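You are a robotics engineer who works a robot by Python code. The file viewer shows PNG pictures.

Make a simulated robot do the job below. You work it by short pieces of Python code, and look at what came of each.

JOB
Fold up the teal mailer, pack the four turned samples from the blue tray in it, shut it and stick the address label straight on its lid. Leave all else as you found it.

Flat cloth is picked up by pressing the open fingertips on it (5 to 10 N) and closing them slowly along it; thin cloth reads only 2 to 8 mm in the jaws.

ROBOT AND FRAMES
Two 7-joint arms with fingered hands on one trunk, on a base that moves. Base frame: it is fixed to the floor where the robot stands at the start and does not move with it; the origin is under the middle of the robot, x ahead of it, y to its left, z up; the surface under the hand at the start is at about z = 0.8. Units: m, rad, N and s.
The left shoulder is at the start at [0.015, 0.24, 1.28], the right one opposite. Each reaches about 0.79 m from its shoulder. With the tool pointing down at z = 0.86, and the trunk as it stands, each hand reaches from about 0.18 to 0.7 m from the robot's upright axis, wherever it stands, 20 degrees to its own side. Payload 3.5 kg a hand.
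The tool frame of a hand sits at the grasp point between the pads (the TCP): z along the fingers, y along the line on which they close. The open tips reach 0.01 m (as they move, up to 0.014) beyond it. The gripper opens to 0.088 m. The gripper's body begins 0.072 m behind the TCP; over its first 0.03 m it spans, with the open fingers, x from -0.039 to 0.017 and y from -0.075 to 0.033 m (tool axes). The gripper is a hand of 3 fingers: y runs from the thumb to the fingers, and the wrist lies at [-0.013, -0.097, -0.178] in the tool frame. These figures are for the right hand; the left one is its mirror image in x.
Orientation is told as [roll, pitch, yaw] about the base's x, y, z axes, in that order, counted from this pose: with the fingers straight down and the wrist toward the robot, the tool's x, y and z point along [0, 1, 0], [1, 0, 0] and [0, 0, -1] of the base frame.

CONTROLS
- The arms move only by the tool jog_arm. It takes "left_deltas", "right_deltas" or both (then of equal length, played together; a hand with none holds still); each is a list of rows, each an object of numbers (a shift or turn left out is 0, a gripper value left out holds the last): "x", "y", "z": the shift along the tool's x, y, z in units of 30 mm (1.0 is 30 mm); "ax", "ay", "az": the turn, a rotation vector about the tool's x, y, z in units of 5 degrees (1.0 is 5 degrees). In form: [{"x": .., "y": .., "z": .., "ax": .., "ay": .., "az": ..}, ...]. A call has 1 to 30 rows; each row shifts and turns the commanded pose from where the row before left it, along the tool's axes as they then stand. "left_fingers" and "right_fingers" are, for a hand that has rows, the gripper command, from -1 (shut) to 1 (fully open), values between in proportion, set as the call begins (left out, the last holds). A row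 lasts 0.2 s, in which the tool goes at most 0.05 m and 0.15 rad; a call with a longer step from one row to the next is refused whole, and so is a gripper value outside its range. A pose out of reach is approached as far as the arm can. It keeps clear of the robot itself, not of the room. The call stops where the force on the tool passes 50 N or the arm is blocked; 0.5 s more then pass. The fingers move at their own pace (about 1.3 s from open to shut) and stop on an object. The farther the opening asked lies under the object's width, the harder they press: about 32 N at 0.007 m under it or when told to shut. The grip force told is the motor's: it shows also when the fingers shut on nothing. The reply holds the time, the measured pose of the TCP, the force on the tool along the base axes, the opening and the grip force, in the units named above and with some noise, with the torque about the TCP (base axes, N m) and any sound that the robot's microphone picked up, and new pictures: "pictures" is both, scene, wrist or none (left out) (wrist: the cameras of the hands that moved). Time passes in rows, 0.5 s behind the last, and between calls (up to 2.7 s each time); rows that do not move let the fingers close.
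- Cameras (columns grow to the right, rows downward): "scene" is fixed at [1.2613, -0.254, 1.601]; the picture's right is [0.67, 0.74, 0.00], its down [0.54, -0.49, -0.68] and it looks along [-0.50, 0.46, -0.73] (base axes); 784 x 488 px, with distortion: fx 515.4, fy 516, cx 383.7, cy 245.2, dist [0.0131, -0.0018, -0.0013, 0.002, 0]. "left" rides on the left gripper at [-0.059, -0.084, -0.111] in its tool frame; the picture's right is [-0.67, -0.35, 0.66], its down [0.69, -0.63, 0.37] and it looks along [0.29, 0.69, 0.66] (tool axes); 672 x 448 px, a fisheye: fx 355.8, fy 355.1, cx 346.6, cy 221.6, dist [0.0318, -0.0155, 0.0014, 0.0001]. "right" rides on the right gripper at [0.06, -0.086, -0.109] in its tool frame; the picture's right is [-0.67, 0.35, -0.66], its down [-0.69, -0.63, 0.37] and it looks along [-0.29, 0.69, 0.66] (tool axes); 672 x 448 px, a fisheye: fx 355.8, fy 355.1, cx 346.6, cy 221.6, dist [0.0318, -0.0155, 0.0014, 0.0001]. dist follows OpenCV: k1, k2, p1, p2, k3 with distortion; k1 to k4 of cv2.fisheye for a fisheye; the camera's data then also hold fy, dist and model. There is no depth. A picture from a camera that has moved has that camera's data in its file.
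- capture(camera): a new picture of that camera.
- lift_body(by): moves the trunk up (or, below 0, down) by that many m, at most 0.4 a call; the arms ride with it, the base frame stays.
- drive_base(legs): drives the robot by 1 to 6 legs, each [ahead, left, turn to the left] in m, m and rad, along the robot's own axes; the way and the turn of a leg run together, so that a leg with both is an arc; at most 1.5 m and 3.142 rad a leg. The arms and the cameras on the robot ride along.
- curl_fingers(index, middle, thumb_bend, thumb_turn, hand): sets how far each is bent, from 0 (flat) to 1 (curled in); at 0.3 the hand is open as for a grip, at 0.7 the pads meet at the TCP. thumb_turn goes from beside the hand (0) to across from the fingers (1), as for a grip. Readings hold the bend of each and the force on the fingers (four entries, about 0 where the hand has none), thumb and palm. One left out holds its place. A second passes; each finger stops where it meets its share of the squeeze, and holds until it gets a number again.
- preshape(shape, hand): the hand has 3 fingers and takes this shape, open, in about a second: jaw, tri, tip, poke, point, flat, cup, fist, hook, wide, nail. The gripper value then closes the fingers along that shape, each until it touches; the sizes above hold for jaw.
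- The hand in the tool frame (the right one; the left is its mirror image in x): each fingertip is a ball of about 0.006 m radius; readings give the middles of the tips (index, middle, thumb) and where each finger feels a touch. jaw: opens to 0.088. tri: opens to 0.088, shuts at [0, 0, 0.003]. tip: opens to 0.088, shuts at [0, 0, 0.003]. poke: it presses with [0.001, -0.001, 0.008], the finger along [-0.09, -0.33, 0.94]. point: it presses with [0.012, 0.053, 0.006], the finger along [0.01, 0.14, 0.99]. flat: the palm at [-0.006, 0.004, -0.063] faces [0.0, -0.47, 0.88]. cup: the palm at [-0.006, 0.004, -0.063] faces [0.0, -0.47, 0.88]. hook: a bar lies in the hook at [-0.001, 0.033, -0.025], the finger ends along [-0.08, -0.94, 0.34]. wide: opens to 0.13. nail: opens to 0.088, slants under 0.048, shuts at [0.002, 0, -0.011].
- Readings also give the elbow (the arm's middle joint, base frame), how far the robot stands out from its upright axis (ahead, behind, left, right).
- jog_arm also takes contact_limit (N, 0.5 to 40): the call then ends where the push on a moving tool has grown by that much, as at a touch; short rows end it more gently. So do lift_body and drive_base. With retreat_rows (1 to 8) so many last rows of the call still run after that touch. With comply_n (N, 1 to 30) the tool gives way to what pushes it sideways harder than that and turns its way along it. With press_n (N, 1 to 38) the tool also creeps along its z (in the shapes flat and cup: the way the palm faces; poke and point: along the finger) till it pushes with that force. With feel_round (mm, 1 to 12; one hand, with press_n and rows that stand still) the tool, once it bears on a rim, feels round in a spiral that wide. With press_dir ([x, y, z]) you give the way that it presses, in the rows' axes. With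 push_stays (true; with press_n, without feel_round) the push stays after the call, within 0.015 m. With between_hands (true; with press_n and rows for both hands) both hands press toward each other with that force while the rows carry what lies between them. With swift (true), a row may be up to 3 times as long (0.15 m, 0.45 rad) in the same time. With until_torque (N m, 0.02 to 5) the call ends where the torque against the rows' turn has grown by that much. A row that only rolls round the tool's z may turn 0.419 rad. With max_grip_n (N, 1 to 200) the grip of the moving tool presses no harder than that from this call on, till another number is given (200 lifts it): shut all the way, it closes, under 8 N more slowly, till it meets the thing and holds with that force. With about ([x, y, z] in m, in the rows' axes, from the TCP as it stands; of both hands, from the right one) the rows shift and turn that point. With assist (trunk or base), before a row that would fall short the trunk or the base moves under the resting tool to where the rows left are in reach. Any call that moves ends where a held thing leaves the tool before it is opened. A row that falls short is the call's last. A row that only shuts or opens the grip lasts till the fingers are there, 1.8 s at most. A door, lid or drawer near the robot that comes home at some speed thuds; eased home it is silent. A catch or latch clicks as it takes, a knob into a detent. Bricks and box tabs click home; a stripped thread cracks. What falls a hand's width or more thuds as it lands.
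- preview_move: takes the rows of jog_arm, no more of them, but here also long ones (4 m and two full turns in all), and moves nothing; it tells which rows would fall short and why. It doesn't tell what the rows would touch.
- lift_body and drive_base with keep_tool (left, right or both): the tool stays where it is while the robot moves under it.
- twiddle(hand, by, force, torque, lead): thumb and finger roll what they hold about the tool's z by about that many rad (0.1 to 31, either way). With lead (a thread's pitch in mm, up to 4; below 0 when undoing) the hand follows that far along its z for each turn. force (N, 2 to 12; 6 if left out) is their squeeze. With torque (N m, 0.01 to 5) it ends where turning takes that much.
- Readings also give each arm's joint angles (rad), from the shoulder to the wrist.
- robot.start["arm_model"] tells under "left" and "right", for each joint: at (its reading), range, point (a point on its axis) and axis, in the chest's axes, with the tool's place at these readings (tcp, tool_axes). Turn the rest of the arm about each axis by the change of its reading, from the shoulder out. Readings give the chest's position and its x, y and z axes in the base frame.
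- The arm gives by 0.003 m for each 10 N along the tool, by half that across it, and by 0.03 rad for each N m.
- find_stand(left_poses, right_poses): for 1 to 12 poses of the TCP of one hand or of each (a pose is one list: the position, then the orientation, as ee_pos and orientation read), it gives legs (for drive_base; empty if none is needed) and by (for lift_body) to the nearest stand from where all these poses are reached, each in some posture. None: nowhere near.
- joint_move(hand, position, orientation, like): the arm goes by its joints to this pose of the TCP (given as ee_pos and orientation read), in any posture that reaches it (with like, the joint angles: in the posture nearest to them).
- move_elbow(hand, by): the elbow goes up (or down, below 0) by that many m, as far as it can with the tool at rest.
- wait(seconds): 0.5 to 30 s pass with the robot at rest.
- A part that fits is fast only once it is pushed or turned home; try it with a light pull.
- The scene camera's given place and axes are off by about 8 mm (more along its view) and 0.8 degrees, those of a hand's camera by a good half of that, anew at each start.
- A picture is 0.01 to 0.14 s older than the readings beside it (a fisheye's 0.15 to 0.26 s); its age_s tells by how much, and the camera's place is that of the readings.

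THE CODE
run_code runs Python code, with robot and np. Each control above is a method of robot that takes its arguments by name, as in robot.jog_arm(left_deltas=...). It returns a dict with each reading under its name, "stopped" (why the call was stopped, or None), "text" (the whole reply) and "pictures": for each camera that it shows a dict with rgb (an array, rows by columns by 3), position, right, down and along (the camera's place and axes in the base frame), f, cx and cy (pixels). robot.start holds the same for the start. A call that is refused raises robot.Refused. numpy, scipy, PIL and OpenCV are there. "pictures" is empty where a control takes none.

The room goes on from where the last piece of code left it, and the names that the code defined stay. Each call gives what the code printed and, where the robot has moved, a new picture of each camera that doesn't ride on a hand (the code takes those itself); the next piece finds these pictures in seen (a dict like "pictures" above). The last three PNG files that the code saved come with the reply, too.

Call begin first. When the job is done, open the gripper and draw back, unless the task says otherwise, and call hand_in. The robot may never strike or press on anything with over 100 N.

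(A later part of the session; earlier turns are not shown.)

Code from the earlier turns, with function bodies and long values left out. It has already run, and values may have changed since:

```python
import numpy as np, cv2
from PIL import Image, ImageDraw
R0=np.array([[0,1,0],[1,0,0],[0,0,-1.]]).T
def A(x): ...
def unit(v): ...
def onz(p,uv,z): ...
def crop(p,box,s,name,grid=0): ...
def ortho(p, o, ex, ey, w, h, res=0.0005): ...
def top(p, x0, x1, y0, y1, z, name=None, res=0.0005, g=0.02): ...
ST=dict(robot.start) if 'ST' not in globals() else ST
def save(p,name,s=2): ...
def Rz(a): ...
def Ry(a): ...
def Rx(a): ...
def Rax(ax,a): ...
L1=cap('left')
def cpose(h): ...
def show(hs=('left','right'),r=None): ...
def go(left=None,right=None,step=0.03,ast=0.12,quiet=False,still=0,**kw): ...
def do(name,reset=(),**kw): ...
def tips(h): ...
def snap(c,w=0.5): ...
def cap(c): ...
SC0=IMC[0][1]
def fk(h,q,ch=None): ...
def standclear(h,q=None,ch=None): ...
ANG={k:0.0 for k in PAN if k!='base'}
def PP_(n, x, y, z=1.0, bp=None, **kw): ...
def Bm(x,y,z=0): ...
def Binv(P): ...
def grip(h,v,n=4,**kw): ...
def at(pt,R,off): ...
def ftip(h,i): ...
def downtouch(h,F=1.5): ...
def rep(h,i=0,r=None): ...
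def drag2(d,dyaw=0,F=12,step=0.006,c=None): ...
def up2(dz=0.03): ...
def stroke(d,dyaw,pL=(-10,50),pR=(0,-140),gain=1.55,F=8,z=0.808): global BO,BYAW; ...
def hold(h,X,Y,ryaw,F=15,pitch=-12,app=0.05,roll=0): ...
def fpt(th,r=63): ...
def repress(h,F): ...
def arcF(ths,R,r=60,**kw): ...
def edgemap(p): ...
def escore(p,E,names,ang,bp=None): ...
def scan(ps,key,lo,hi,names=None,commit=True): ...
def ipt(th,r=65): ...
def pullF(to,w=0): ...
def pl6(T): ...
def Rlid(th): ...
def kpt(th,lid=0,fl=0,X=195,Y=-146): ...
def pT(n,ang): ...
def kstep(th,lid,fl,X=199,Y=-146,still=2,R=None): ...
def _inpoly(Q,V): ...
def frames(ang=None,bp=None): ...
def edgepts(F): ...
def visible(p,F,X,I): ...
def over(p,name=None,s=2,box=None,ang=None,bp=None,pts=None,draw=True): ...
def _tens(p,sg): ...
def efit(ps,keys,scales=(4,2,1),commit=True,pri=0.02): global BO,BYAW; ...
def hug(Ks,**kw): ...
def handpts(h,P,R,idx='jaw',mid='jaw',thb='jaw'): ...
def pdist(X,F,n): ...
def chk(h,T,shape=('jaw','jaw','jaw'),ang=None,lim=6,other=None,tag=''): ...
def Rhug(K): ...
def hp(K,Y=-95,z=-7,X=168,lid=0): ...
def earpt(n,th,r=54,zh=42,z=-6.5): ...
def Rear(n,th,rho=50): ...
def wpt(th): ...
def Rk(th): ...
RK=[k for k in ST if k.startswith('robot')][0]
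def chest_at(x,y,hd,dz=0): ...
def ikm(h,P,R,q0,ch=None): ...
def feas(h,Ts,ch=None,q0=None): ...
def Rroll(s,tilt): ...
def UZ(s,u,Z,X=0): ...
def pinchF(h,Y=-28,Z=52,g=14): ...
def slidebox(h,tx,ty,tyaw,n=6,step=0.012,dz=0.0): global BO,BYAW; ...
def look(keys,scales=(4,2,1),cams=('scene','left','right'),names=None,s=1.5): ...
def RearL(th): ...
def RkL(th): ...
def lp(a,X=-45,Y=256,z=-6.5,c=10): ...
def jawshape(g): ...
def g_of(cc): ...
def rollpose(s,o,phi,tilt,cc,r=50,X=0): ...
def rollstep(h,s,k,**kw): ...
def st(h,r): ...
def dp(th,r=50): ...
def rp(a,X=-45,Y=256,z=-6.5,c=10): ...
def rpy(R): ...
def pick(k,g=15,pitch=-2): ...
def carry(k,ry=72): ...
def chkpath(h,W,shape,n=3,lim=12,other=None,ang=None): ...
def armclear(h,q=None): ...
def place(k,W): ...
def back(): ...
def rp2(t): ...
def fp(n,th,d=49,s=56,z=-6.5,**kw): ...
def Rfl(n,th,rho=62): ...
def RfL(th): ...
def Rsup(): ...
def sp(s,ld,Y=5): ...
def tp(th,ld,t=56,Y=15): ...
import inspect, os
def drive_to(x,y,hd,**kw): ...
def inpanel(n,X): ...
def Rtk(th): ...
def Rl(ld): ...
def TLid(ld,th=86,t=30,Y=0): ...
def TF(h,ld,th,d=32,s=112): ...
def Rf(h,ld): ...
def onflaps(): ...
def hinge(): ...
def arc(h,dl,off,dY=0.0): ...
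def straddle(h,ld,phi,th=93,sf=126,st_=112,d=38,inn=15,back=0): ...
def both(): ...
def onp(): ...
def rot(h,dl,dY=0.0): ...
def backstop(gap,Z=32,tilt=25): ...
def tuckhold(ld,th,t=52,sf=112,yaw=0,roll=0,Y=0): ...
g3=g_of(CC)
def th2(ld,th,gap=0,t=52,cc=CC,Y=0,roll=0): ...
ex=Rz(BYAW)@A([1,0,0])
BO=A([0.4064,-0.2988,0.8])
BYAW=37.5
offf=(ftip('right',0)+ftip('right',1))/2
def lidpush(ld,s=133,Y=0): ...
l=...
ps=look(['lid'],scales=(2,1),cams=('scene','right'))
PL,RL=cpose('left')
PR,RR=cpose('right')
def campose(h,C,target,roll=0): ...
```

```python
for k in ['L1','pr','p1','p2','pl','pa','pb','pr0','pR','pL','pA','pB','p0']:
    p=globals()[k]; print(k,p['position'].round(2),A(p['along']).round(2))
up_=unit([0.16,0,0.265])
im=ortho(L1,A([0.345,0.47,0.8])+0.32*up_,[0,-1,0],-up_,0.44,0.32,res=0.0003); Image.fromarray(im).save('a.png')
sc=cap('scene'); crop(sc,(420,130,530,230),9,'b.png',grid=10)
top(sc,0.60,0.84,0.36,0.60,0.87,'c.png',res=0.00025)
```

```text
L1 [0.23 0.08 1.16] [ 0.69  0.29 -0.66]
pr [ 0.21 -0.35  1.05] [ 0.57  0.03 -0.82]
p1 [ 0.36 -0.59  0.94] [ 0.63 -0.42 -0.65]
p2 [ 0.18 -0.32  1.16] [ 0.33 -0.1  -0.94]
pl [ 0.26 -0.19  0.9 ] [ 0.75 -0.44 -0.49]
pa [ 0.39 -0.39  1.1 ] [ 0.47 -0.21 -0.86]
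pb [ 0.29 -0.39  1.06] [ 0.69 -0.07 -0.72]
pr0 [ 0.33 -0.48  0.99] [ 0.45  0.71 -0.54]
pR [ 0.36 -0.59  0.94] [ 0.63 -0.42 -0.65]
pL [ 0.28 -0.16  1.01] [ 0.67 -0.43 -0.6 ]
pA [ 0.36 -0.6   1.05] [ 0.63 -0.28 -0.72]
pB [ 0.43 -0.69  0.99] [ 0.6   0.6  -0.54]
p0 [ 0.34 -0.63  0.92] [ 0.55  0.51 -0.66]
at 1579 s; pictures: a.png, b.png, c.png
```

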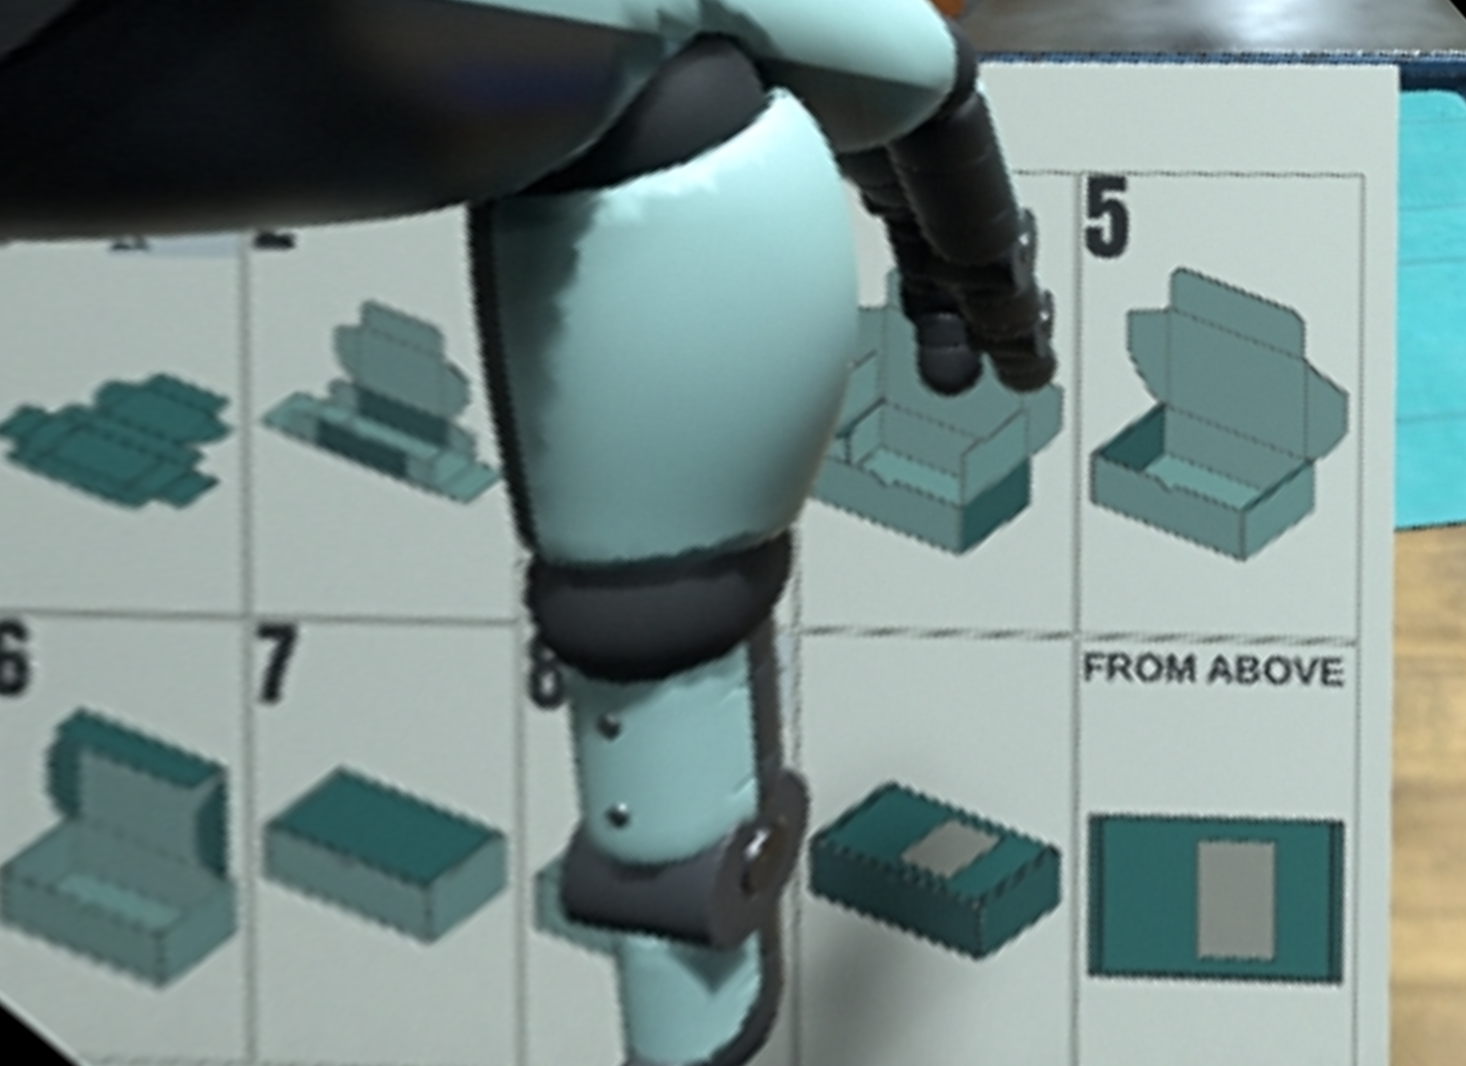

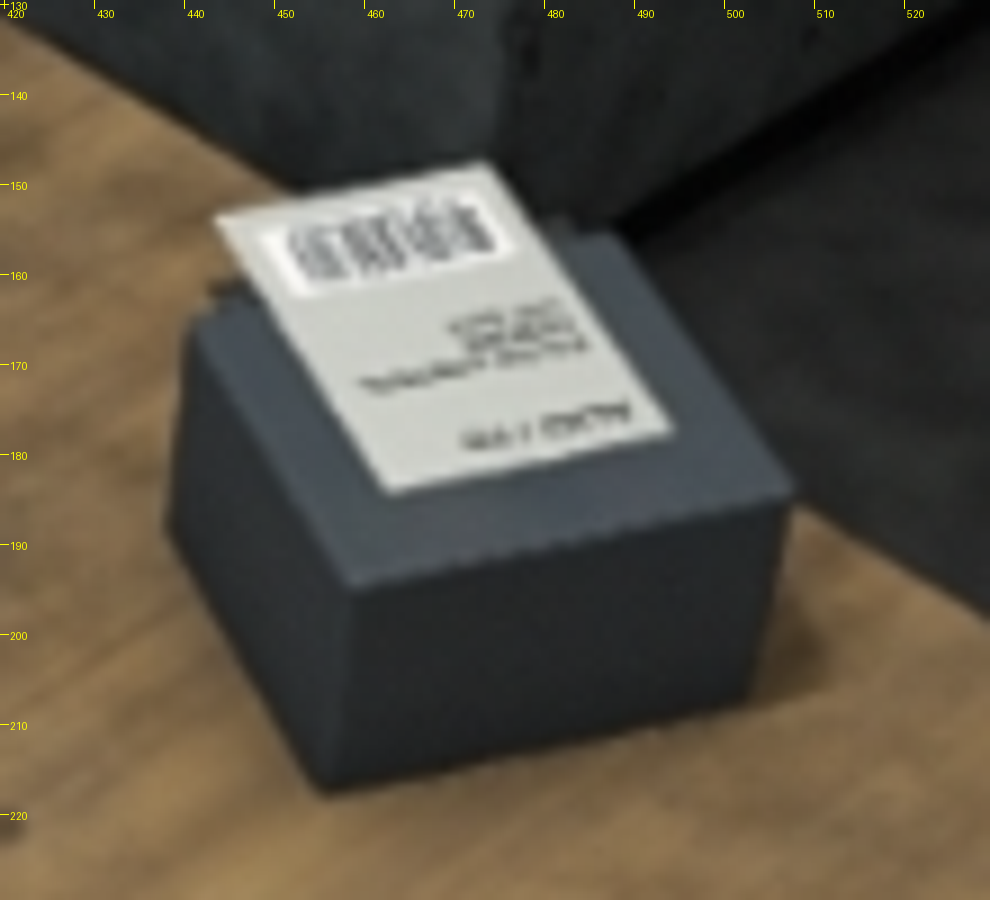

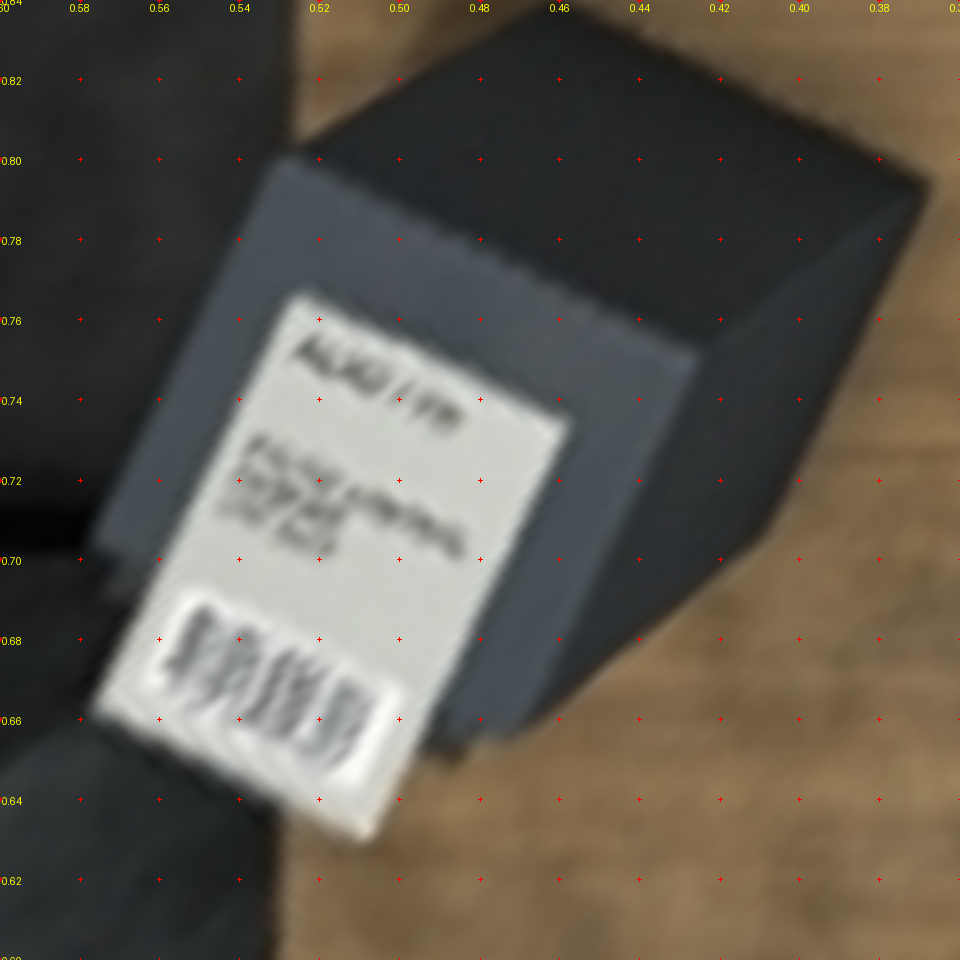

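```python
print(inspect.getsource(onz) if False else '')
for nm,uv in dict(cab_corner=(483,152),cab_right=(543,128),cab_left=(392,112),barrel_front=(360,103),barrel_l=(330,92),bench2leg=(236,135),post=(560,136)).items():
    print(nm,onz(sc,uv,0.0).round(2))
top(sc,-1.0,1.2,-0.2,2.0,0.0,'a.png',res=0.002,g=0.2)
top(SC0,0.25,0.95,-0.75,0.62,0.8,'b.png',res=0.001,g=0.1)
print(ST[RK],ST['stands out'])
```

```text
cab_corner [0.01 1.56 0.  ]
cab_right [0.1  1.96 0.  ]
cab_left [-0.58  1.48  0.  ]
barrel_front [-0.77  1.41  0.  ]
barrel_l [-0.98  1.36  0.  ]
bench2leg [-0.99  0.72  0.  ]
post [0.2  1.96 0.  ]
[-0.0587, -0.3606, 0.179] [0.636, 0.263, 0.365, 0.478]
at 1579 s; pictures: a.png, b.png
```

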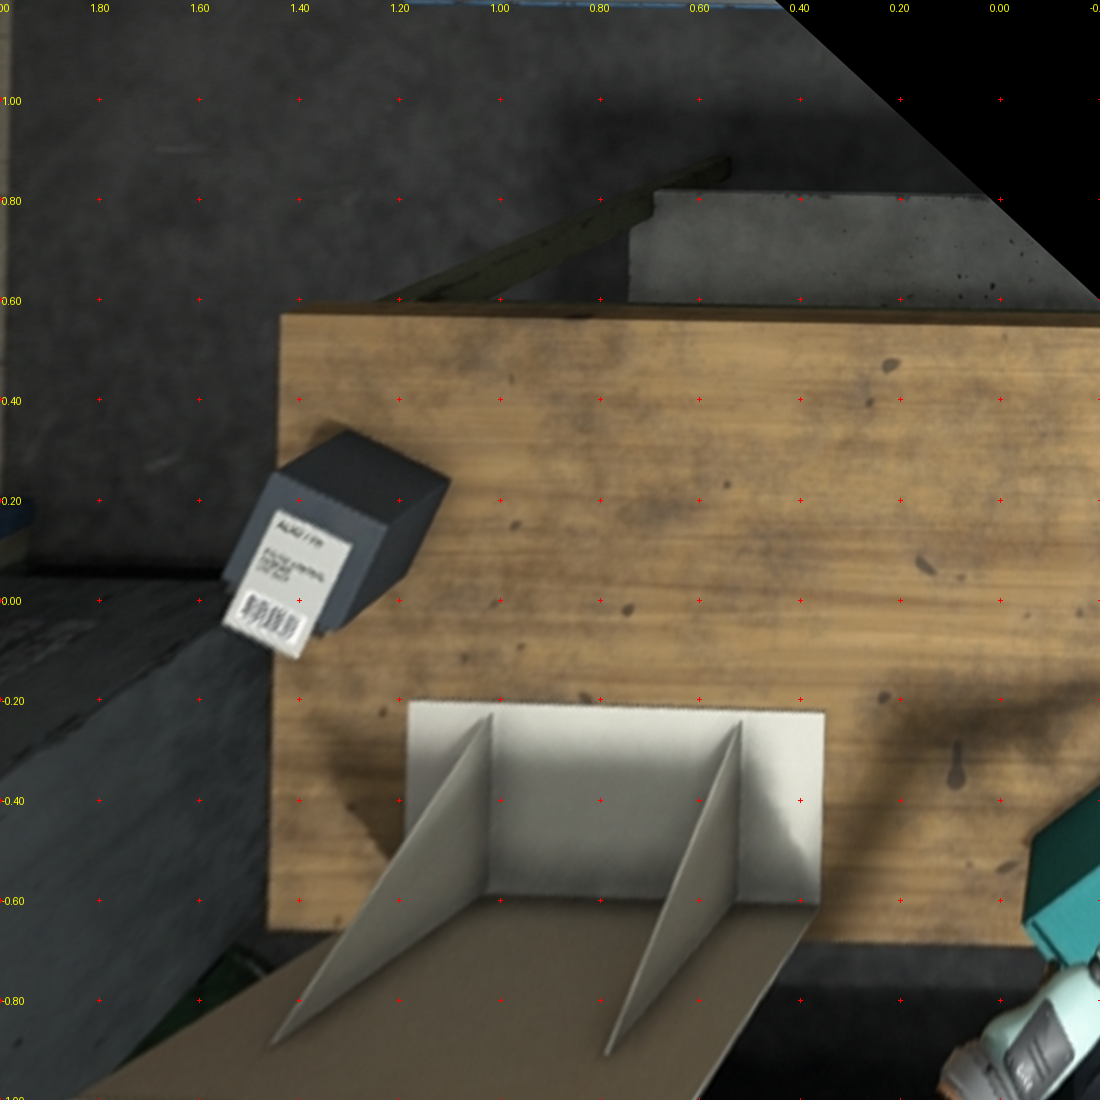

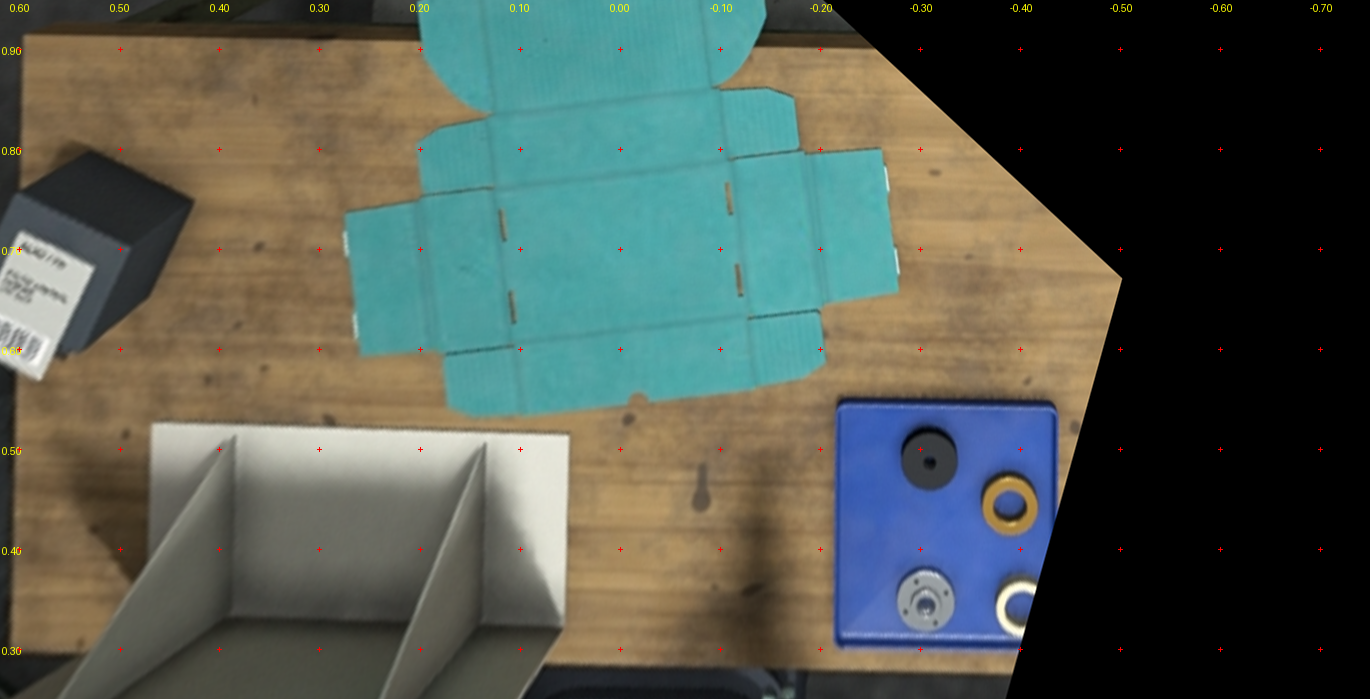

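```python
PL,RL=cpose('left')
r=go(left=[(PL+[-0.03,0.03,0.05],RL),(A([0.33,-0.10,1.03]),Rz(-35)@Ry(-10)@R0)],step=0.025); print(standclear('left'))
g4=-0.6; r=grip('right',g4,6); offf=(ftip('right',0)+ftip('right',1))/2; print(ST['right_fingertips'])
Rp=Rz(BYAW-10)@Ry(-35)@R0
W=[at(Bm(-110,95,130),Rp,offf),at(Bm(-100,95,45),Rp,offf)]
chkpath('right',W,jawshape(g4),lim=15); print(feas('right',W))
r=go(right=W,step=0.02); assert not r['short'] and not r['stopped']
piv=Bm(0,-65,45); f0=Bm(-86,95,45)
W=[at(f0,Rp,offf)]+[at(piv+Rz(-a)@(f0-piv),Rz(-a*0.6)@Rp,offf) for a in (7,14,21)]
r=go(right=W,step=0.006); 
BO=(piv+Rz(-21)@(BO+[0,0,0.045]-piv))-[0,0,0.045]; BYAW-=21
ps=look(['x','y','yaw'],scales=(8,4,2,1))
```

```text
left p [0.3304, -0.101, 1.0282] o [ -0.2 -10.3 -35. ] F [-0.4, -0.2, 0.1] T [0.01, 0.01, 0.0] op 0.0827 gf 0.1 ff [0.0, 0.0, 0.1, 0.1, 0.2, 0.0] elb [0.033, 0.168, 1.279]
0.142
[[0.0049, 0.0152, 0.0037], [-0.0085, 0.0146, 0.0024], [0.0003, -0.0157, 0.0028]]
{'index2-F': (12, 1), 'index1-F': (14, 1), 'middle2-F': (15, 1)}
0/0.26j4 0/0.56j4
right p [0.2557, -0.2877, 0.8367] o [  0.  -35.1  27.4] F [0.5, 0.4, 0.0] T [0.0, -0.03, -0.01] op 0.0163 gf 0.0 ff [0.1, 0.1, 0.0, 0.0, 0.1, 0.1] elb [0.2388, -0.6126, 1.0278]
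right p [0.304, -0.2238, 0.8402] o [ -0.2 -35.4  15.1] F [-1.5, -0.2, -0.6] T [-0.01, 0.03, 0.04] op 0.0163 gf 0.0 ff [0.0, 1.4, 0.0, 0.0, 0.0, 0.0] elb [0.2212, -0.5443, 1.0129]
efit [ 0.4375 -0.2755] 21.8 {} 1854
at 1591 s; pictures: scene, s.png, l.png, r.png
```

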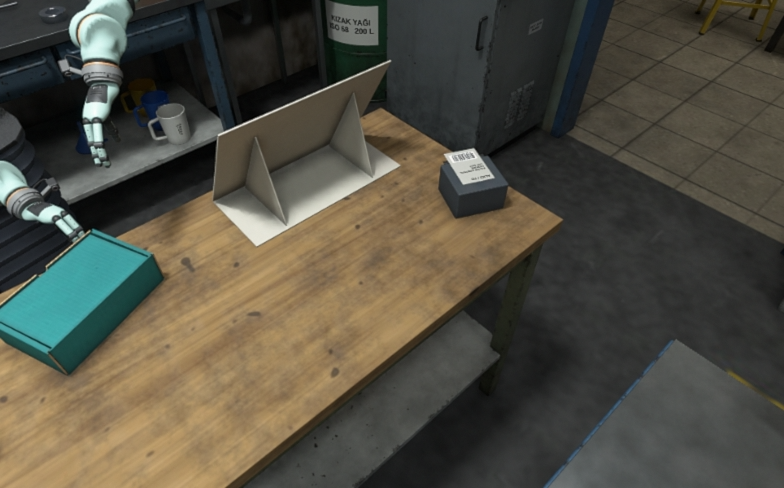

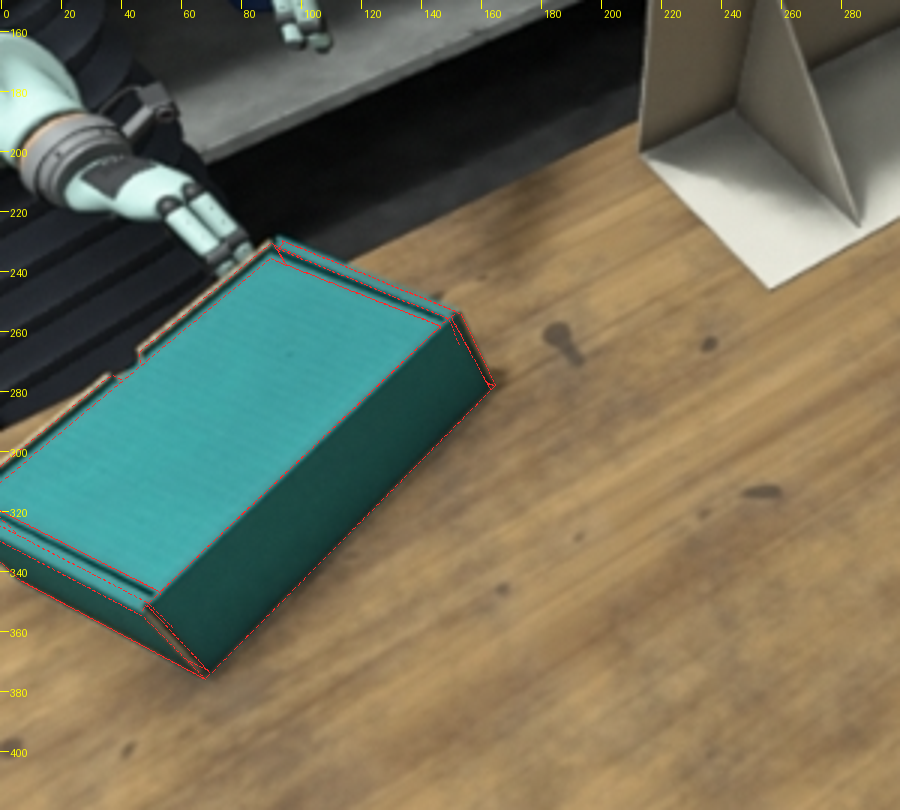

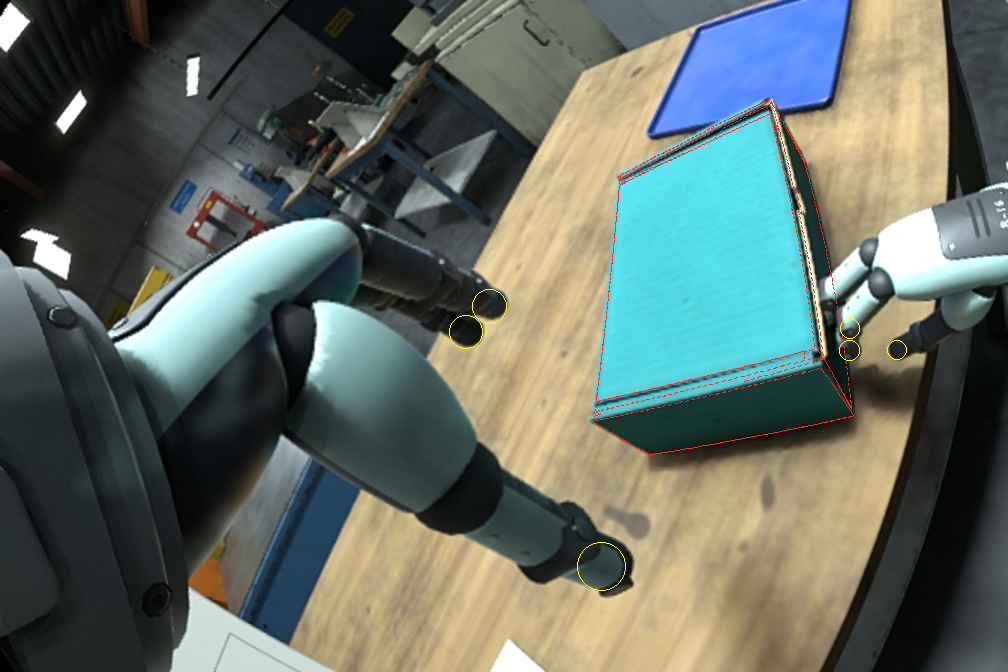

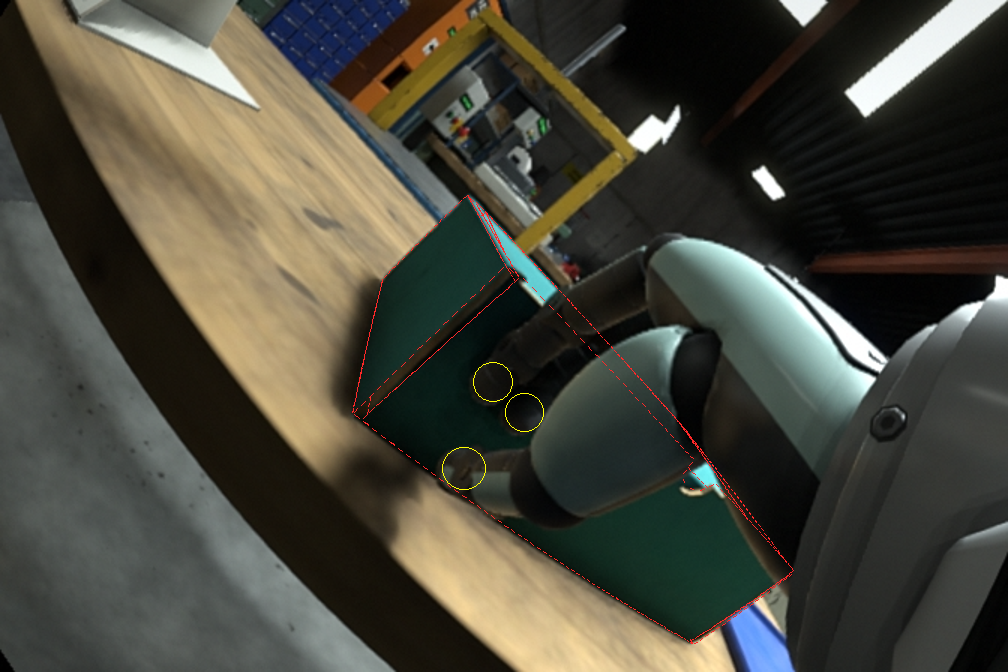

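```python
ey=Rz(BYAW)@A([0,1,0]); ex=Rz(BYAW)@A([1,0,0])
PR,RR=cpose('right'); offt=ftip('right',2)
Rp=Rz(BYAW+10)@Ry(5)@R0
W=[(PR-0.02*ex,RR),(PR-0.02*ex+[0,0,0.085],RR),at(Bm(30,-70,135),Rz(BYAW+5)@Ry(-10)@R0,offt),at(Bm(103,-102,110),Rp,offt),at(Bm(103,-102,62),Rp,offt)]
piv=Bm(0,100,62); f0=Bm(85,-102,62)
W2=[at(f0,Rp,offt)]+[at(piv+Rz(-a)@(f0-piv),Rz(-a*0.5)@Rp,offt) for a in (7,14,22)]
w=chkpath('right',W,jawshape(g4),lim=15,other=(cpose('left'),('jaw',)*3)); print(feas('right',W+W2)); chk('right',W2[0],jawshape(g4))
r=go(right=W,step=0.02); assert not r['short'] and not r['stopped']
r=go(right=W2,step=0.006)
BO=(piv+Rz(-22)@(BO+[0,0,0.062]-piv))-[0,0,0.062]; BYAW-=22
PR,RR=cpose('right'); r=go(right=[(PR+[0.012,0,0],RR),(PR+[0.012,0,0.07],RR)],step=0.015)
ps=look(['x','y','yaw'],scales=(8,4,2,1))
```

```text
{'index0-F': (14, 0), 'index1-F': (12, 0), 'index2-F': (10, 0), 'middle1-F': (13, 0), 'middle2-F': (12, 0), 'index2-tuck': (15, 0)}
0/0.56j2 0/0.56j2 0/0.86j4 0/0.76j2 0/0.69j2 0/0.76j2 0/0.85j2 0/0.91j2 0/0.97j2
 {'thumb2-K': 1, 'thumb3-K': 0, 'thumb2-lid': 1, 'thumb3-lid': 0, 'thumb2-dR': 4, 'thumb3-dR': 3}
right p [0.5856, -0.3234, 0.8629] o [-0.1  5.1 31.7] F [-0.9, -0.3, 0.2] T [0.0, -0.07, -0.03] op 0.0168 gf 0.0 ff [0.0, 0.0, 0.1, 0.0, 0.0, 0.1] elb [0.3185, -0.5522, 1.1626]
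right p [0.4994, -0.3813, 0.8656] o [-0.2  5.1 21. ] F [0.8, 0.5, 1.1] T [0.0, 0.01, 0.05] op 0.0169 gf 0.1 ff [0.0, 0.0, 0.0, 0.0, 1.5, 0.0] elb [0.3196, -0.6547, 1.1896]
right p [0.5109, -0.3796, 0.9334] o [-0.3  5.  21. ] F [-0.9, -0.1, 0.7] T [0.0, 0.0, -0.03] op 0.0167 gf 0.1 ff [0.0, 0.0, 0.0, 0.0, 0.0, 0.0] elb [0.3252, -0.6616, 1.2301]
efit [ 0.392  -0.2865] 3.1 {} 1610
at 1603 s; pictures: scene, s.png, l.png, r.png
```

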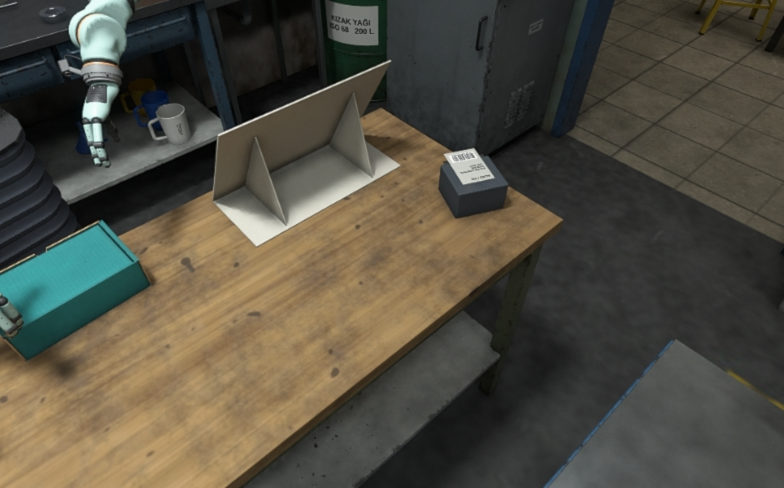

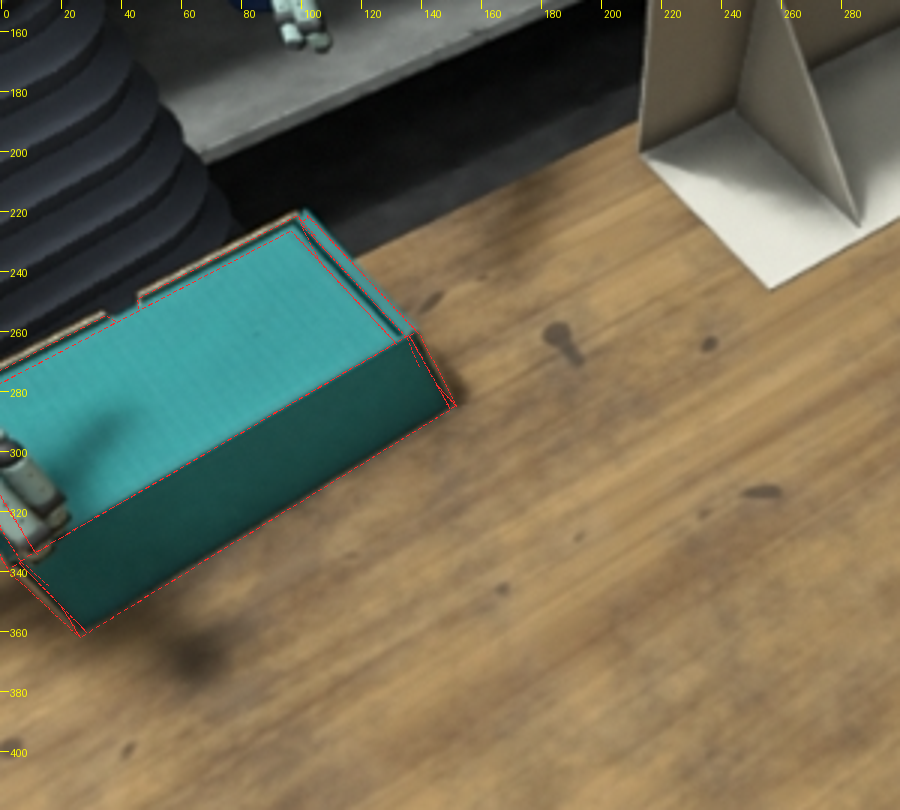

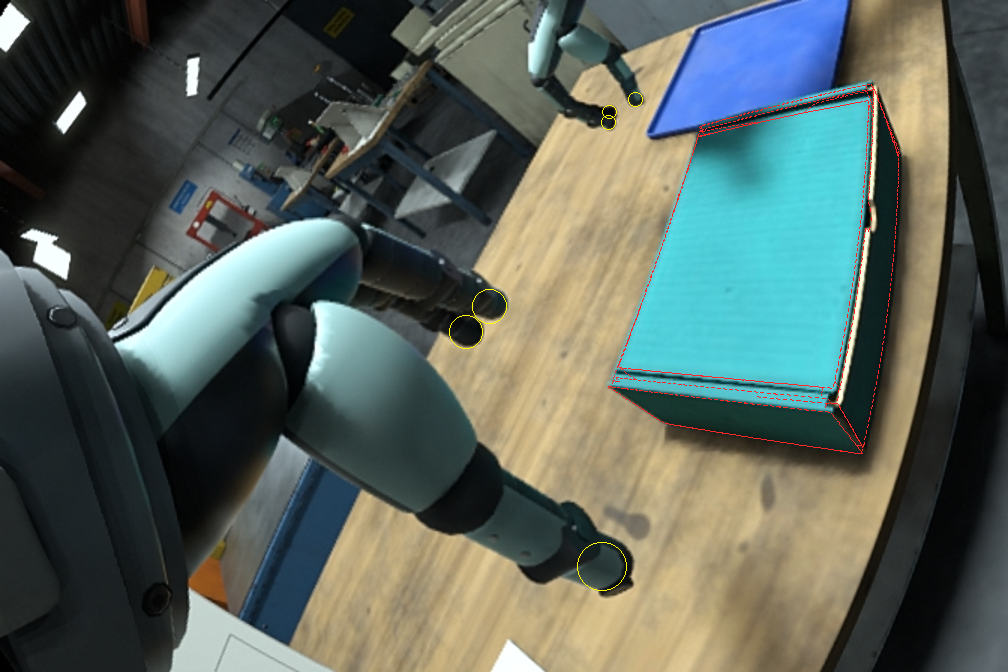

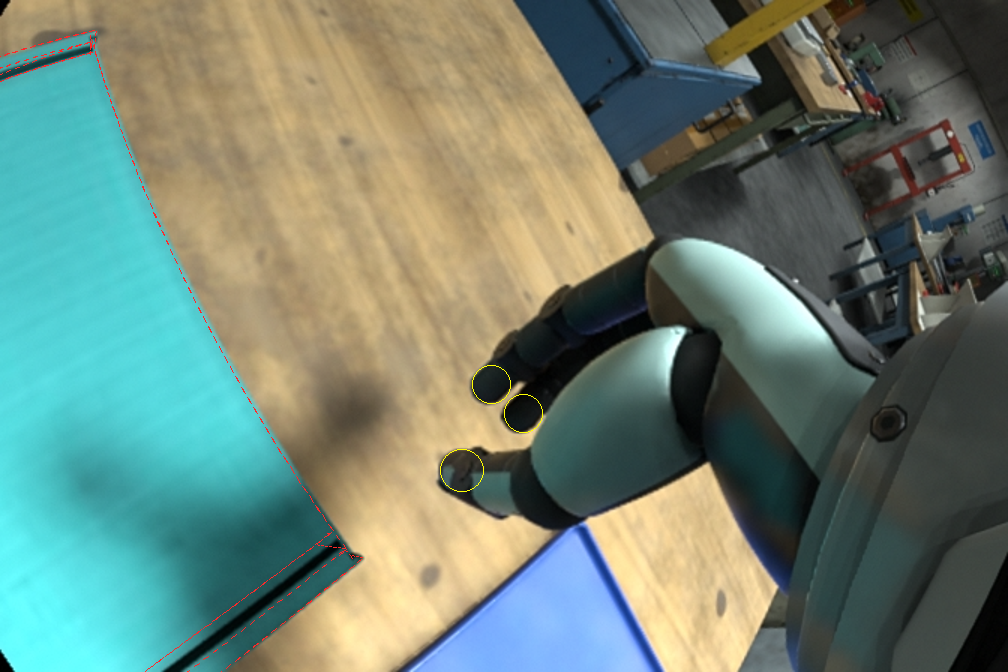

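```python
LE=A([0.645,0.543,0.871]); LY=-26.0; el=Rz(LY)@A([1,0,0])
Rk=Rz(LY)@Ry(-63)@R0
Tk=[(LE-0.08*el+[0,0,0.06],Rk),(LE-0.03*el,Rk),(LE+0.012*el,Rk),(LE+0.012*el+[0,0,0.08],Rk)]
q0=A(ST['left_joint angles'])
for stand in [(0.04,0.45,0,-0.05),(0.04,0.5,0,-0.05),(0.04,0.6,0,-0.05),(0.04,0.5,0,-0.12),(0.04,0.6,0,-0.12),(0.0,0.55,0,-0.12)]:
    ch=chest_at(*stand); print(stand,feas('left',Tk,ch)); q=ikm('left',*Tk[2],ikm('left',*Tk[0],q0,ch)[0],ch)[0]; print('   elbow/wrist',fk('left',q,ch)[2][[3,5]].round(3).tolist())
ch=chest_at(-0.06,-0.36,0,0)
for rel in [(0.22,-0.30,0.92),(0.2,-0.33,0.9),(0.24,-0.28,0.95),(0.18,-0.38,0.92)]:
    T=(A([-0.06+rel[0],-0.36+rel[1],rel[2]]),Rz(10)@Ry(0)@R0); print(rel,feas('right',[T],ch))
for rel in [(0.36,0.15,0.98),(0.38,0.1,1.0),(0.33,0.15,0.95)]:
    T=(A([-0.06+rel[0],-0.36+rel[1],rel[2]]),Rk); print(rel,feas('left',[T],ch))
```

```text
(0.04, 0.45, 0, -0.05) 0/0.50j7/s10 0/0.29j7/s11 0/0.22j7/s12 0/0.68j7/s9
   elbow/wrist [[0.283, 0.807, 0.99], [0.479, 0.638, 0.866]]
(0.04, 0.5, 0, -0.05) 0/0.63j7/s10 0/0.42j7/s11 0/0.33j7/s12 0/0.79j7/s9
   elbow/wrist [[0.293, 0.823, 0.983], [0.479, 0.638, 0.866]]
(0.04, 0.6, 0, -0.05) 0/0.78j7/s10 0/0.53j7/s11 0/0.40j7/s12 0/0.69j2/s9
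   elbow/wrist [[0.312, 0.838, 0.985], [0.479, 0.638, 0.866]]
(0.04, 0.5, 0, -0.12) 0/0.55j4/s10 0/0.63j2/s11 0/0.52j2/s12 0/0.77j2/s9
   elbow/wrist [[0.254, 0.815, 0.877], [0.479, 0.638, 0.866]]
(0.04, 0.6, 0, -0.12) 0/0.66j4/s10 0/0.77j2/s11 0/0.66j2/s12 0/0.75j2/s9
   elbow/wrist [[0.312, 0.866, 0.917], [0.479, 0.638, 0.865]]
(0.0, 0.55, 0, -0.12) 0/0.75j4/s10 0/0.69j2/s11 0/0.65j2/s12 0/0.80j2/s9
   elbow/wrist [[0.264, 0.823, 0.909], [0.479, 0.638, 0.866]]
(0.22, -0.3, 0.92) 40/0.02j4
(0.2, -0.33, 0.9) 20/0.02j3
(0.24, -0.28, 0.95) 55/0.02j3
(0.18, -0.38, 0.92) 7/0.02j4
(0.36, 0.15, 0.98) 0/0.24j4/s23
(0.38, 0.1, 1.0) 0/0.21j4/s26
(0.33, 0.15, 0.95) 0/0.32j4/s24
at 1603 s; pictures: none, as the robot has not moved
```

```python
def rel(x,y,z,R=None):
    bx,by,bh=ST[RK]; Q=Rz(np.degrees(bh)); return (A([bx,by,0])+Q@A([x,y,z]),Q@(R0 if R is None else R))
WR=[rel(0.42,-0.28,0.97,Rz(10)@Ry(-10)@R0),rel(0.25,-0.45,0.93,Rz(-10)@Ry(-10)@R0),rel(0.16,-0.46,0.84,Rz(-20)@R0)]
WL=[rel(0.37,0.2,0.99,Rz(-30)@Ry(-40)@R0),rel(0.36,0.18,0.95,Rk)]
print([w[0].round(2) for w in WR+WL]); print(feas('right',WR),'|',feas('left',WL)); chkpath('right',WR,jawshape(g4),lim=25); chkpath('left',WL,('jaw',)*3,lim=25)
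r=go(right=WR,step=0.03); assert not r['short'] and not r['stopped']
r=go(left=WL,step=0.03); assert not r['short'] and not r['stopped']
print(ST['stands out'],standclear('left'),tips('left').round(3))
```

```text
[array([ 0.4 , -0.56,  0.97]), array([ 0.27, -0.76,  0.93]), array([ 0.18, -0.78,  0.84]), array([ 0.27, -0.1 ,  0.99]), array([ 0.26, -0.12,  0.95])]
0/0.18j4 0/0.11j4 0/0.20j7 | 0/0.08j4/s16 0/0.38j4/s17
{}
{}
right p [0.1817, -0.7858, 0.8399] o [ 0.   0.1 -9.6] F [-0.7, 0.5, 0.5] T [0.04, -0.01, 0.0] op 0.0167 gf 0.0 ff [0.0, 0.0, 0.0, 0.0, 0.0, 0.0] elb [0.0842, -0.8816, 1.2853]
left p [0.2641, -0.1203, 0.9489] o [  0.1 -63.1 -16.1] F [-0.6, 0.5, 0.7] T [-0.03, 0.02, -0.01] op 0.0827 gf 0.1 ff [0.1, 0.0, 0.1, 0.1, 0.1, 0.1] elb [-0.1729, 0.0757, 1.0235]
[0.394, 0.263, 0.527, 0.602] 0.166 [[ 0.287 -0.132  0.991]
 [ 0.292 -0.119  0.992]
 [ 0.243 -0.114  0.904]]
at 1612 s; pictures: scene
```

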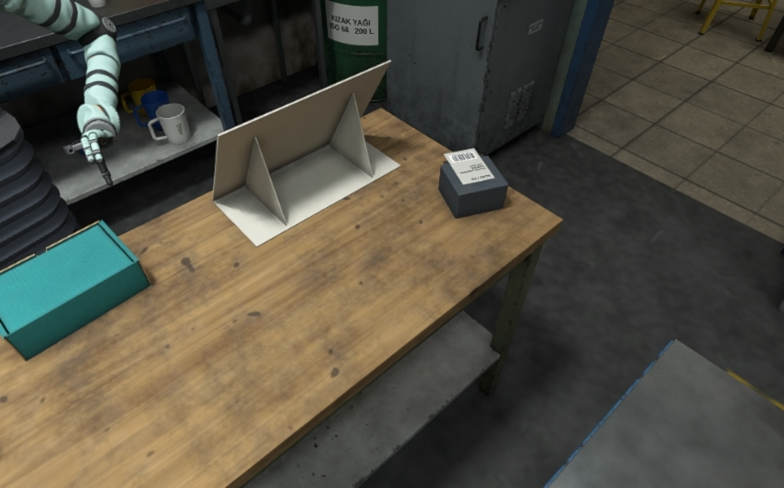

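```python
r=do('drive_base',legs=[[-0.04,0.0,0.0],[0.0,0.0,float(-ST[RK][2])]]); print(ST[RK],ST['stands out'])
bx,by,bh=ST[RK]; r=drive_to(-0.10,0.02,0); print(standclear('left')); show('left')
G1=snap('left'); save(G1,'l.png',1.5)
im=ortho(G1,A([0.345,0.47,0.8])+0.32*up_,[0,-1,0],-up_,0.44,0.32,res=0.0003); Image.fromarray(im).save('a.png')
```

```text
[-0.0965, -0.364, -0.009] [0.395, 0.262, 0.527, 0.602]
[-0.1022, 0.0196, 0.01] None
0.105
left p [0.2538, 0.2034, 0.9493] o [  0.1 -63.1 -25.4] F [0.2, 0.3, 0.2] T [0.01, 0.01, 0.0] op 0.0827 gf 0.1 ff [0.0, 0.1, 0.0, 0.1, 0.0, 0.0] elb [-0.1466, 0.4662, 1.0292]
at 1617 s; pictures: scene, l.png, a.png
```

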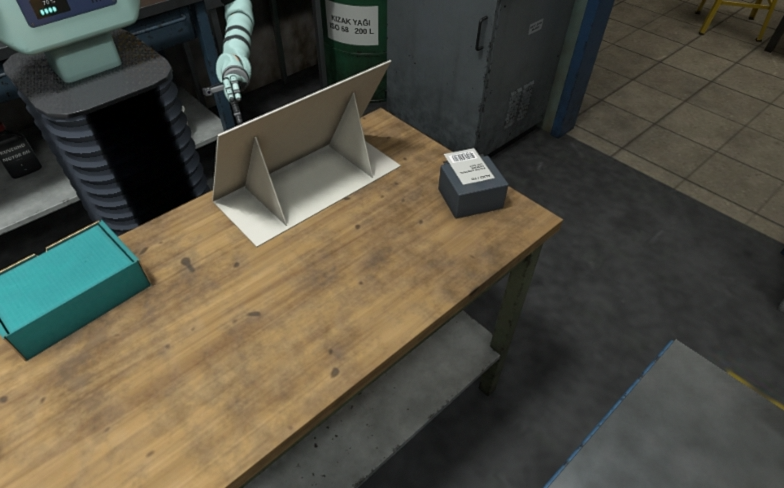

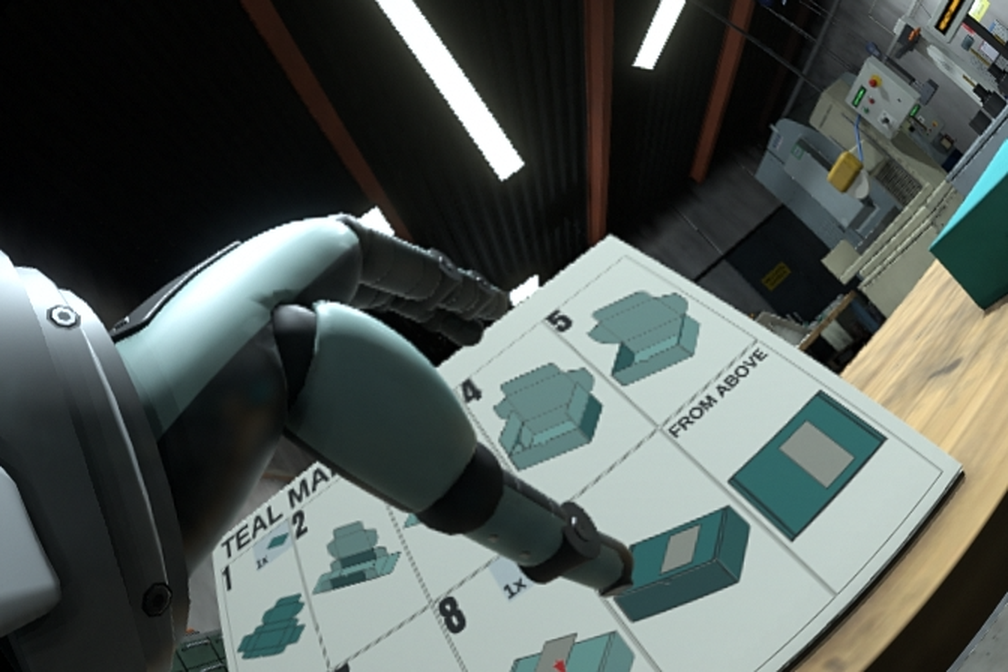

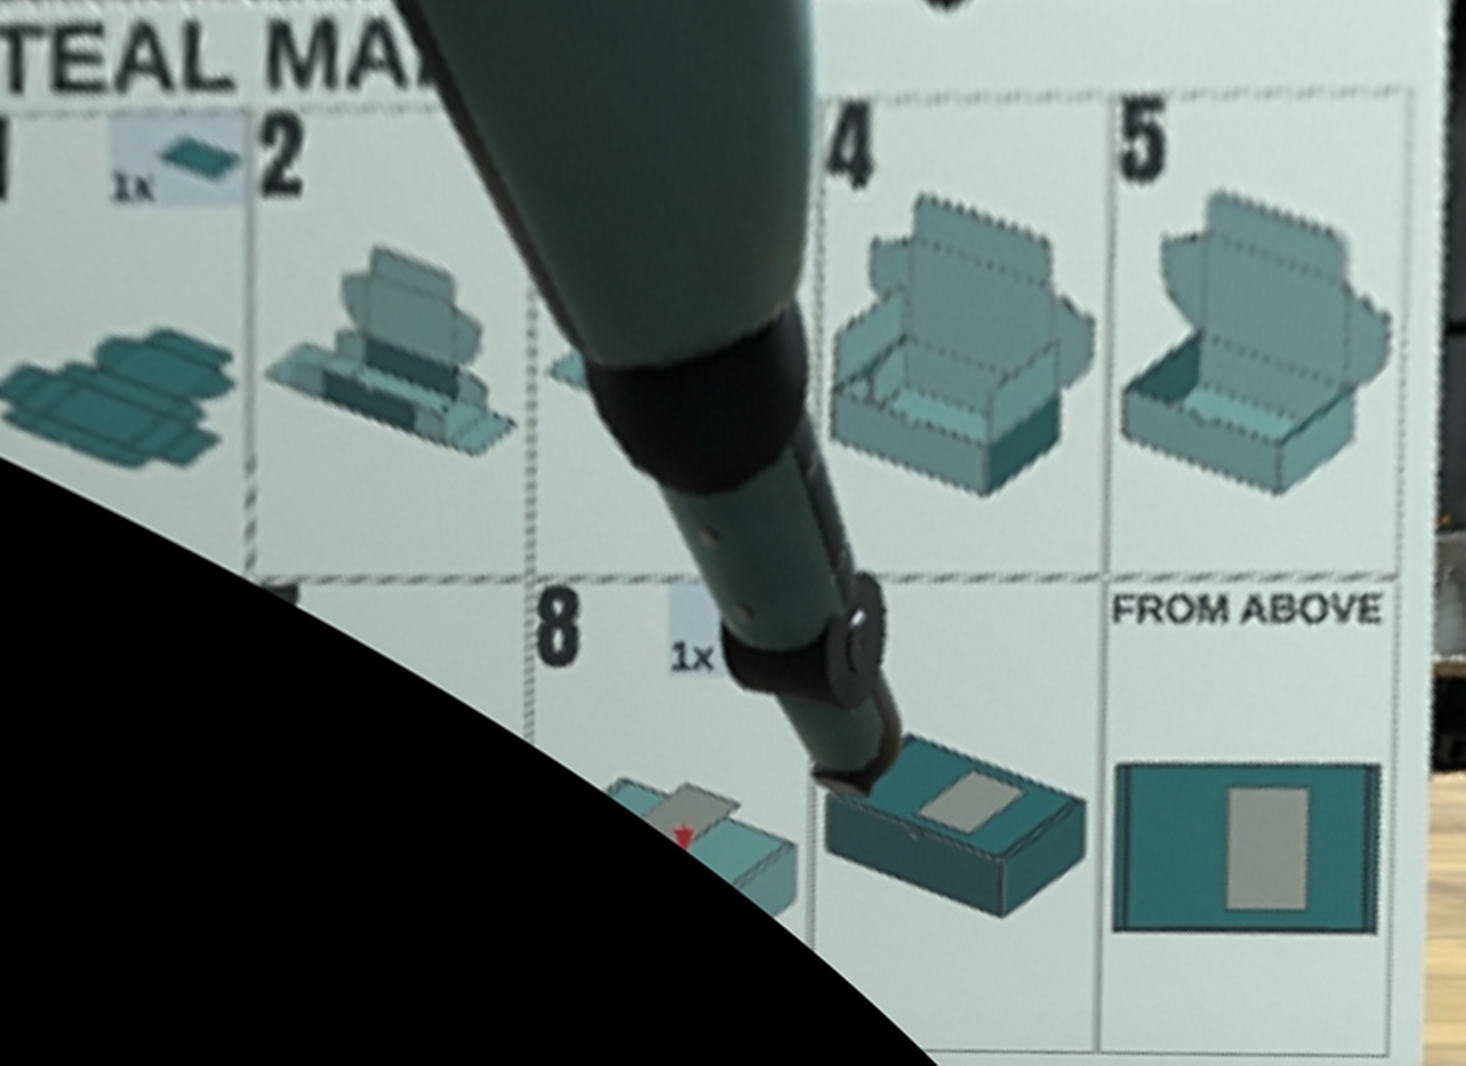

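```python
r=drive_to(-0.10,0.55,0); print(standclear('left'))
r=drive_to(0.0,0.55,0); print(standclear('left'),ST['stands out']); show(); print(tips('right').round(3))
TV=(A([0.47,0.63,1.0]),Rz(-15)@Ry(-20)@R0); print(feas('left',[TV]))
r=go(left=TV,step=0.03); print(standclear('left'))
V1=snap('left'); save(V1,'l.png',2)
```

```text
[-0.0958, 0.544, -0.002] None
0.255
[-0.0018, 0.5528, -0.0] None
0.232 [0.397, 0.25, 0.527, 0.602]
left p [0.3562, 0.7337, 0.9472] o [  0.1 -62.9 -25.8] F [0.1, -0.3, -0.3] T [0.01, -0.01, -0.06] op 0.0827 gf 0.1 ff [0.0, 0.0, 0.0, 0.0, 0.1, 0.0] elb [-0.0402, 1.0, 1.0285]
right p [0.1584, 0.0904, 0.8397] o [  0.1   0.3 -19.4] F [0.7, -1.0, 0.1] T [-0.02, -0.02, -0.01] op 0.0167 gf 0.2 ff [0.0, 0.0, 0.1, 0.1, 0.1, 0.0] elb [0.045, 0.0107, 1.2892]
[[0.174 0.09  0.836]
 [0.169 0.077 0.837]
 [0.144 0.096 0.837]]
75/0.02j5/s14
left p [0.4684, 0.6285, 1.0015] o [  0.1 -20.2 -15.4] F [0.5, -0.1, 0.3] T [0.0, 0.04, -0.04] op 0.0827 gf 0.0 ff [0.0, 0.0, 0.1, 0.0, 0.1, 0.1] elb [0.212, 0.9253, 1.0354]
0.119
at 1626 s; pictures: scene, l.png
```

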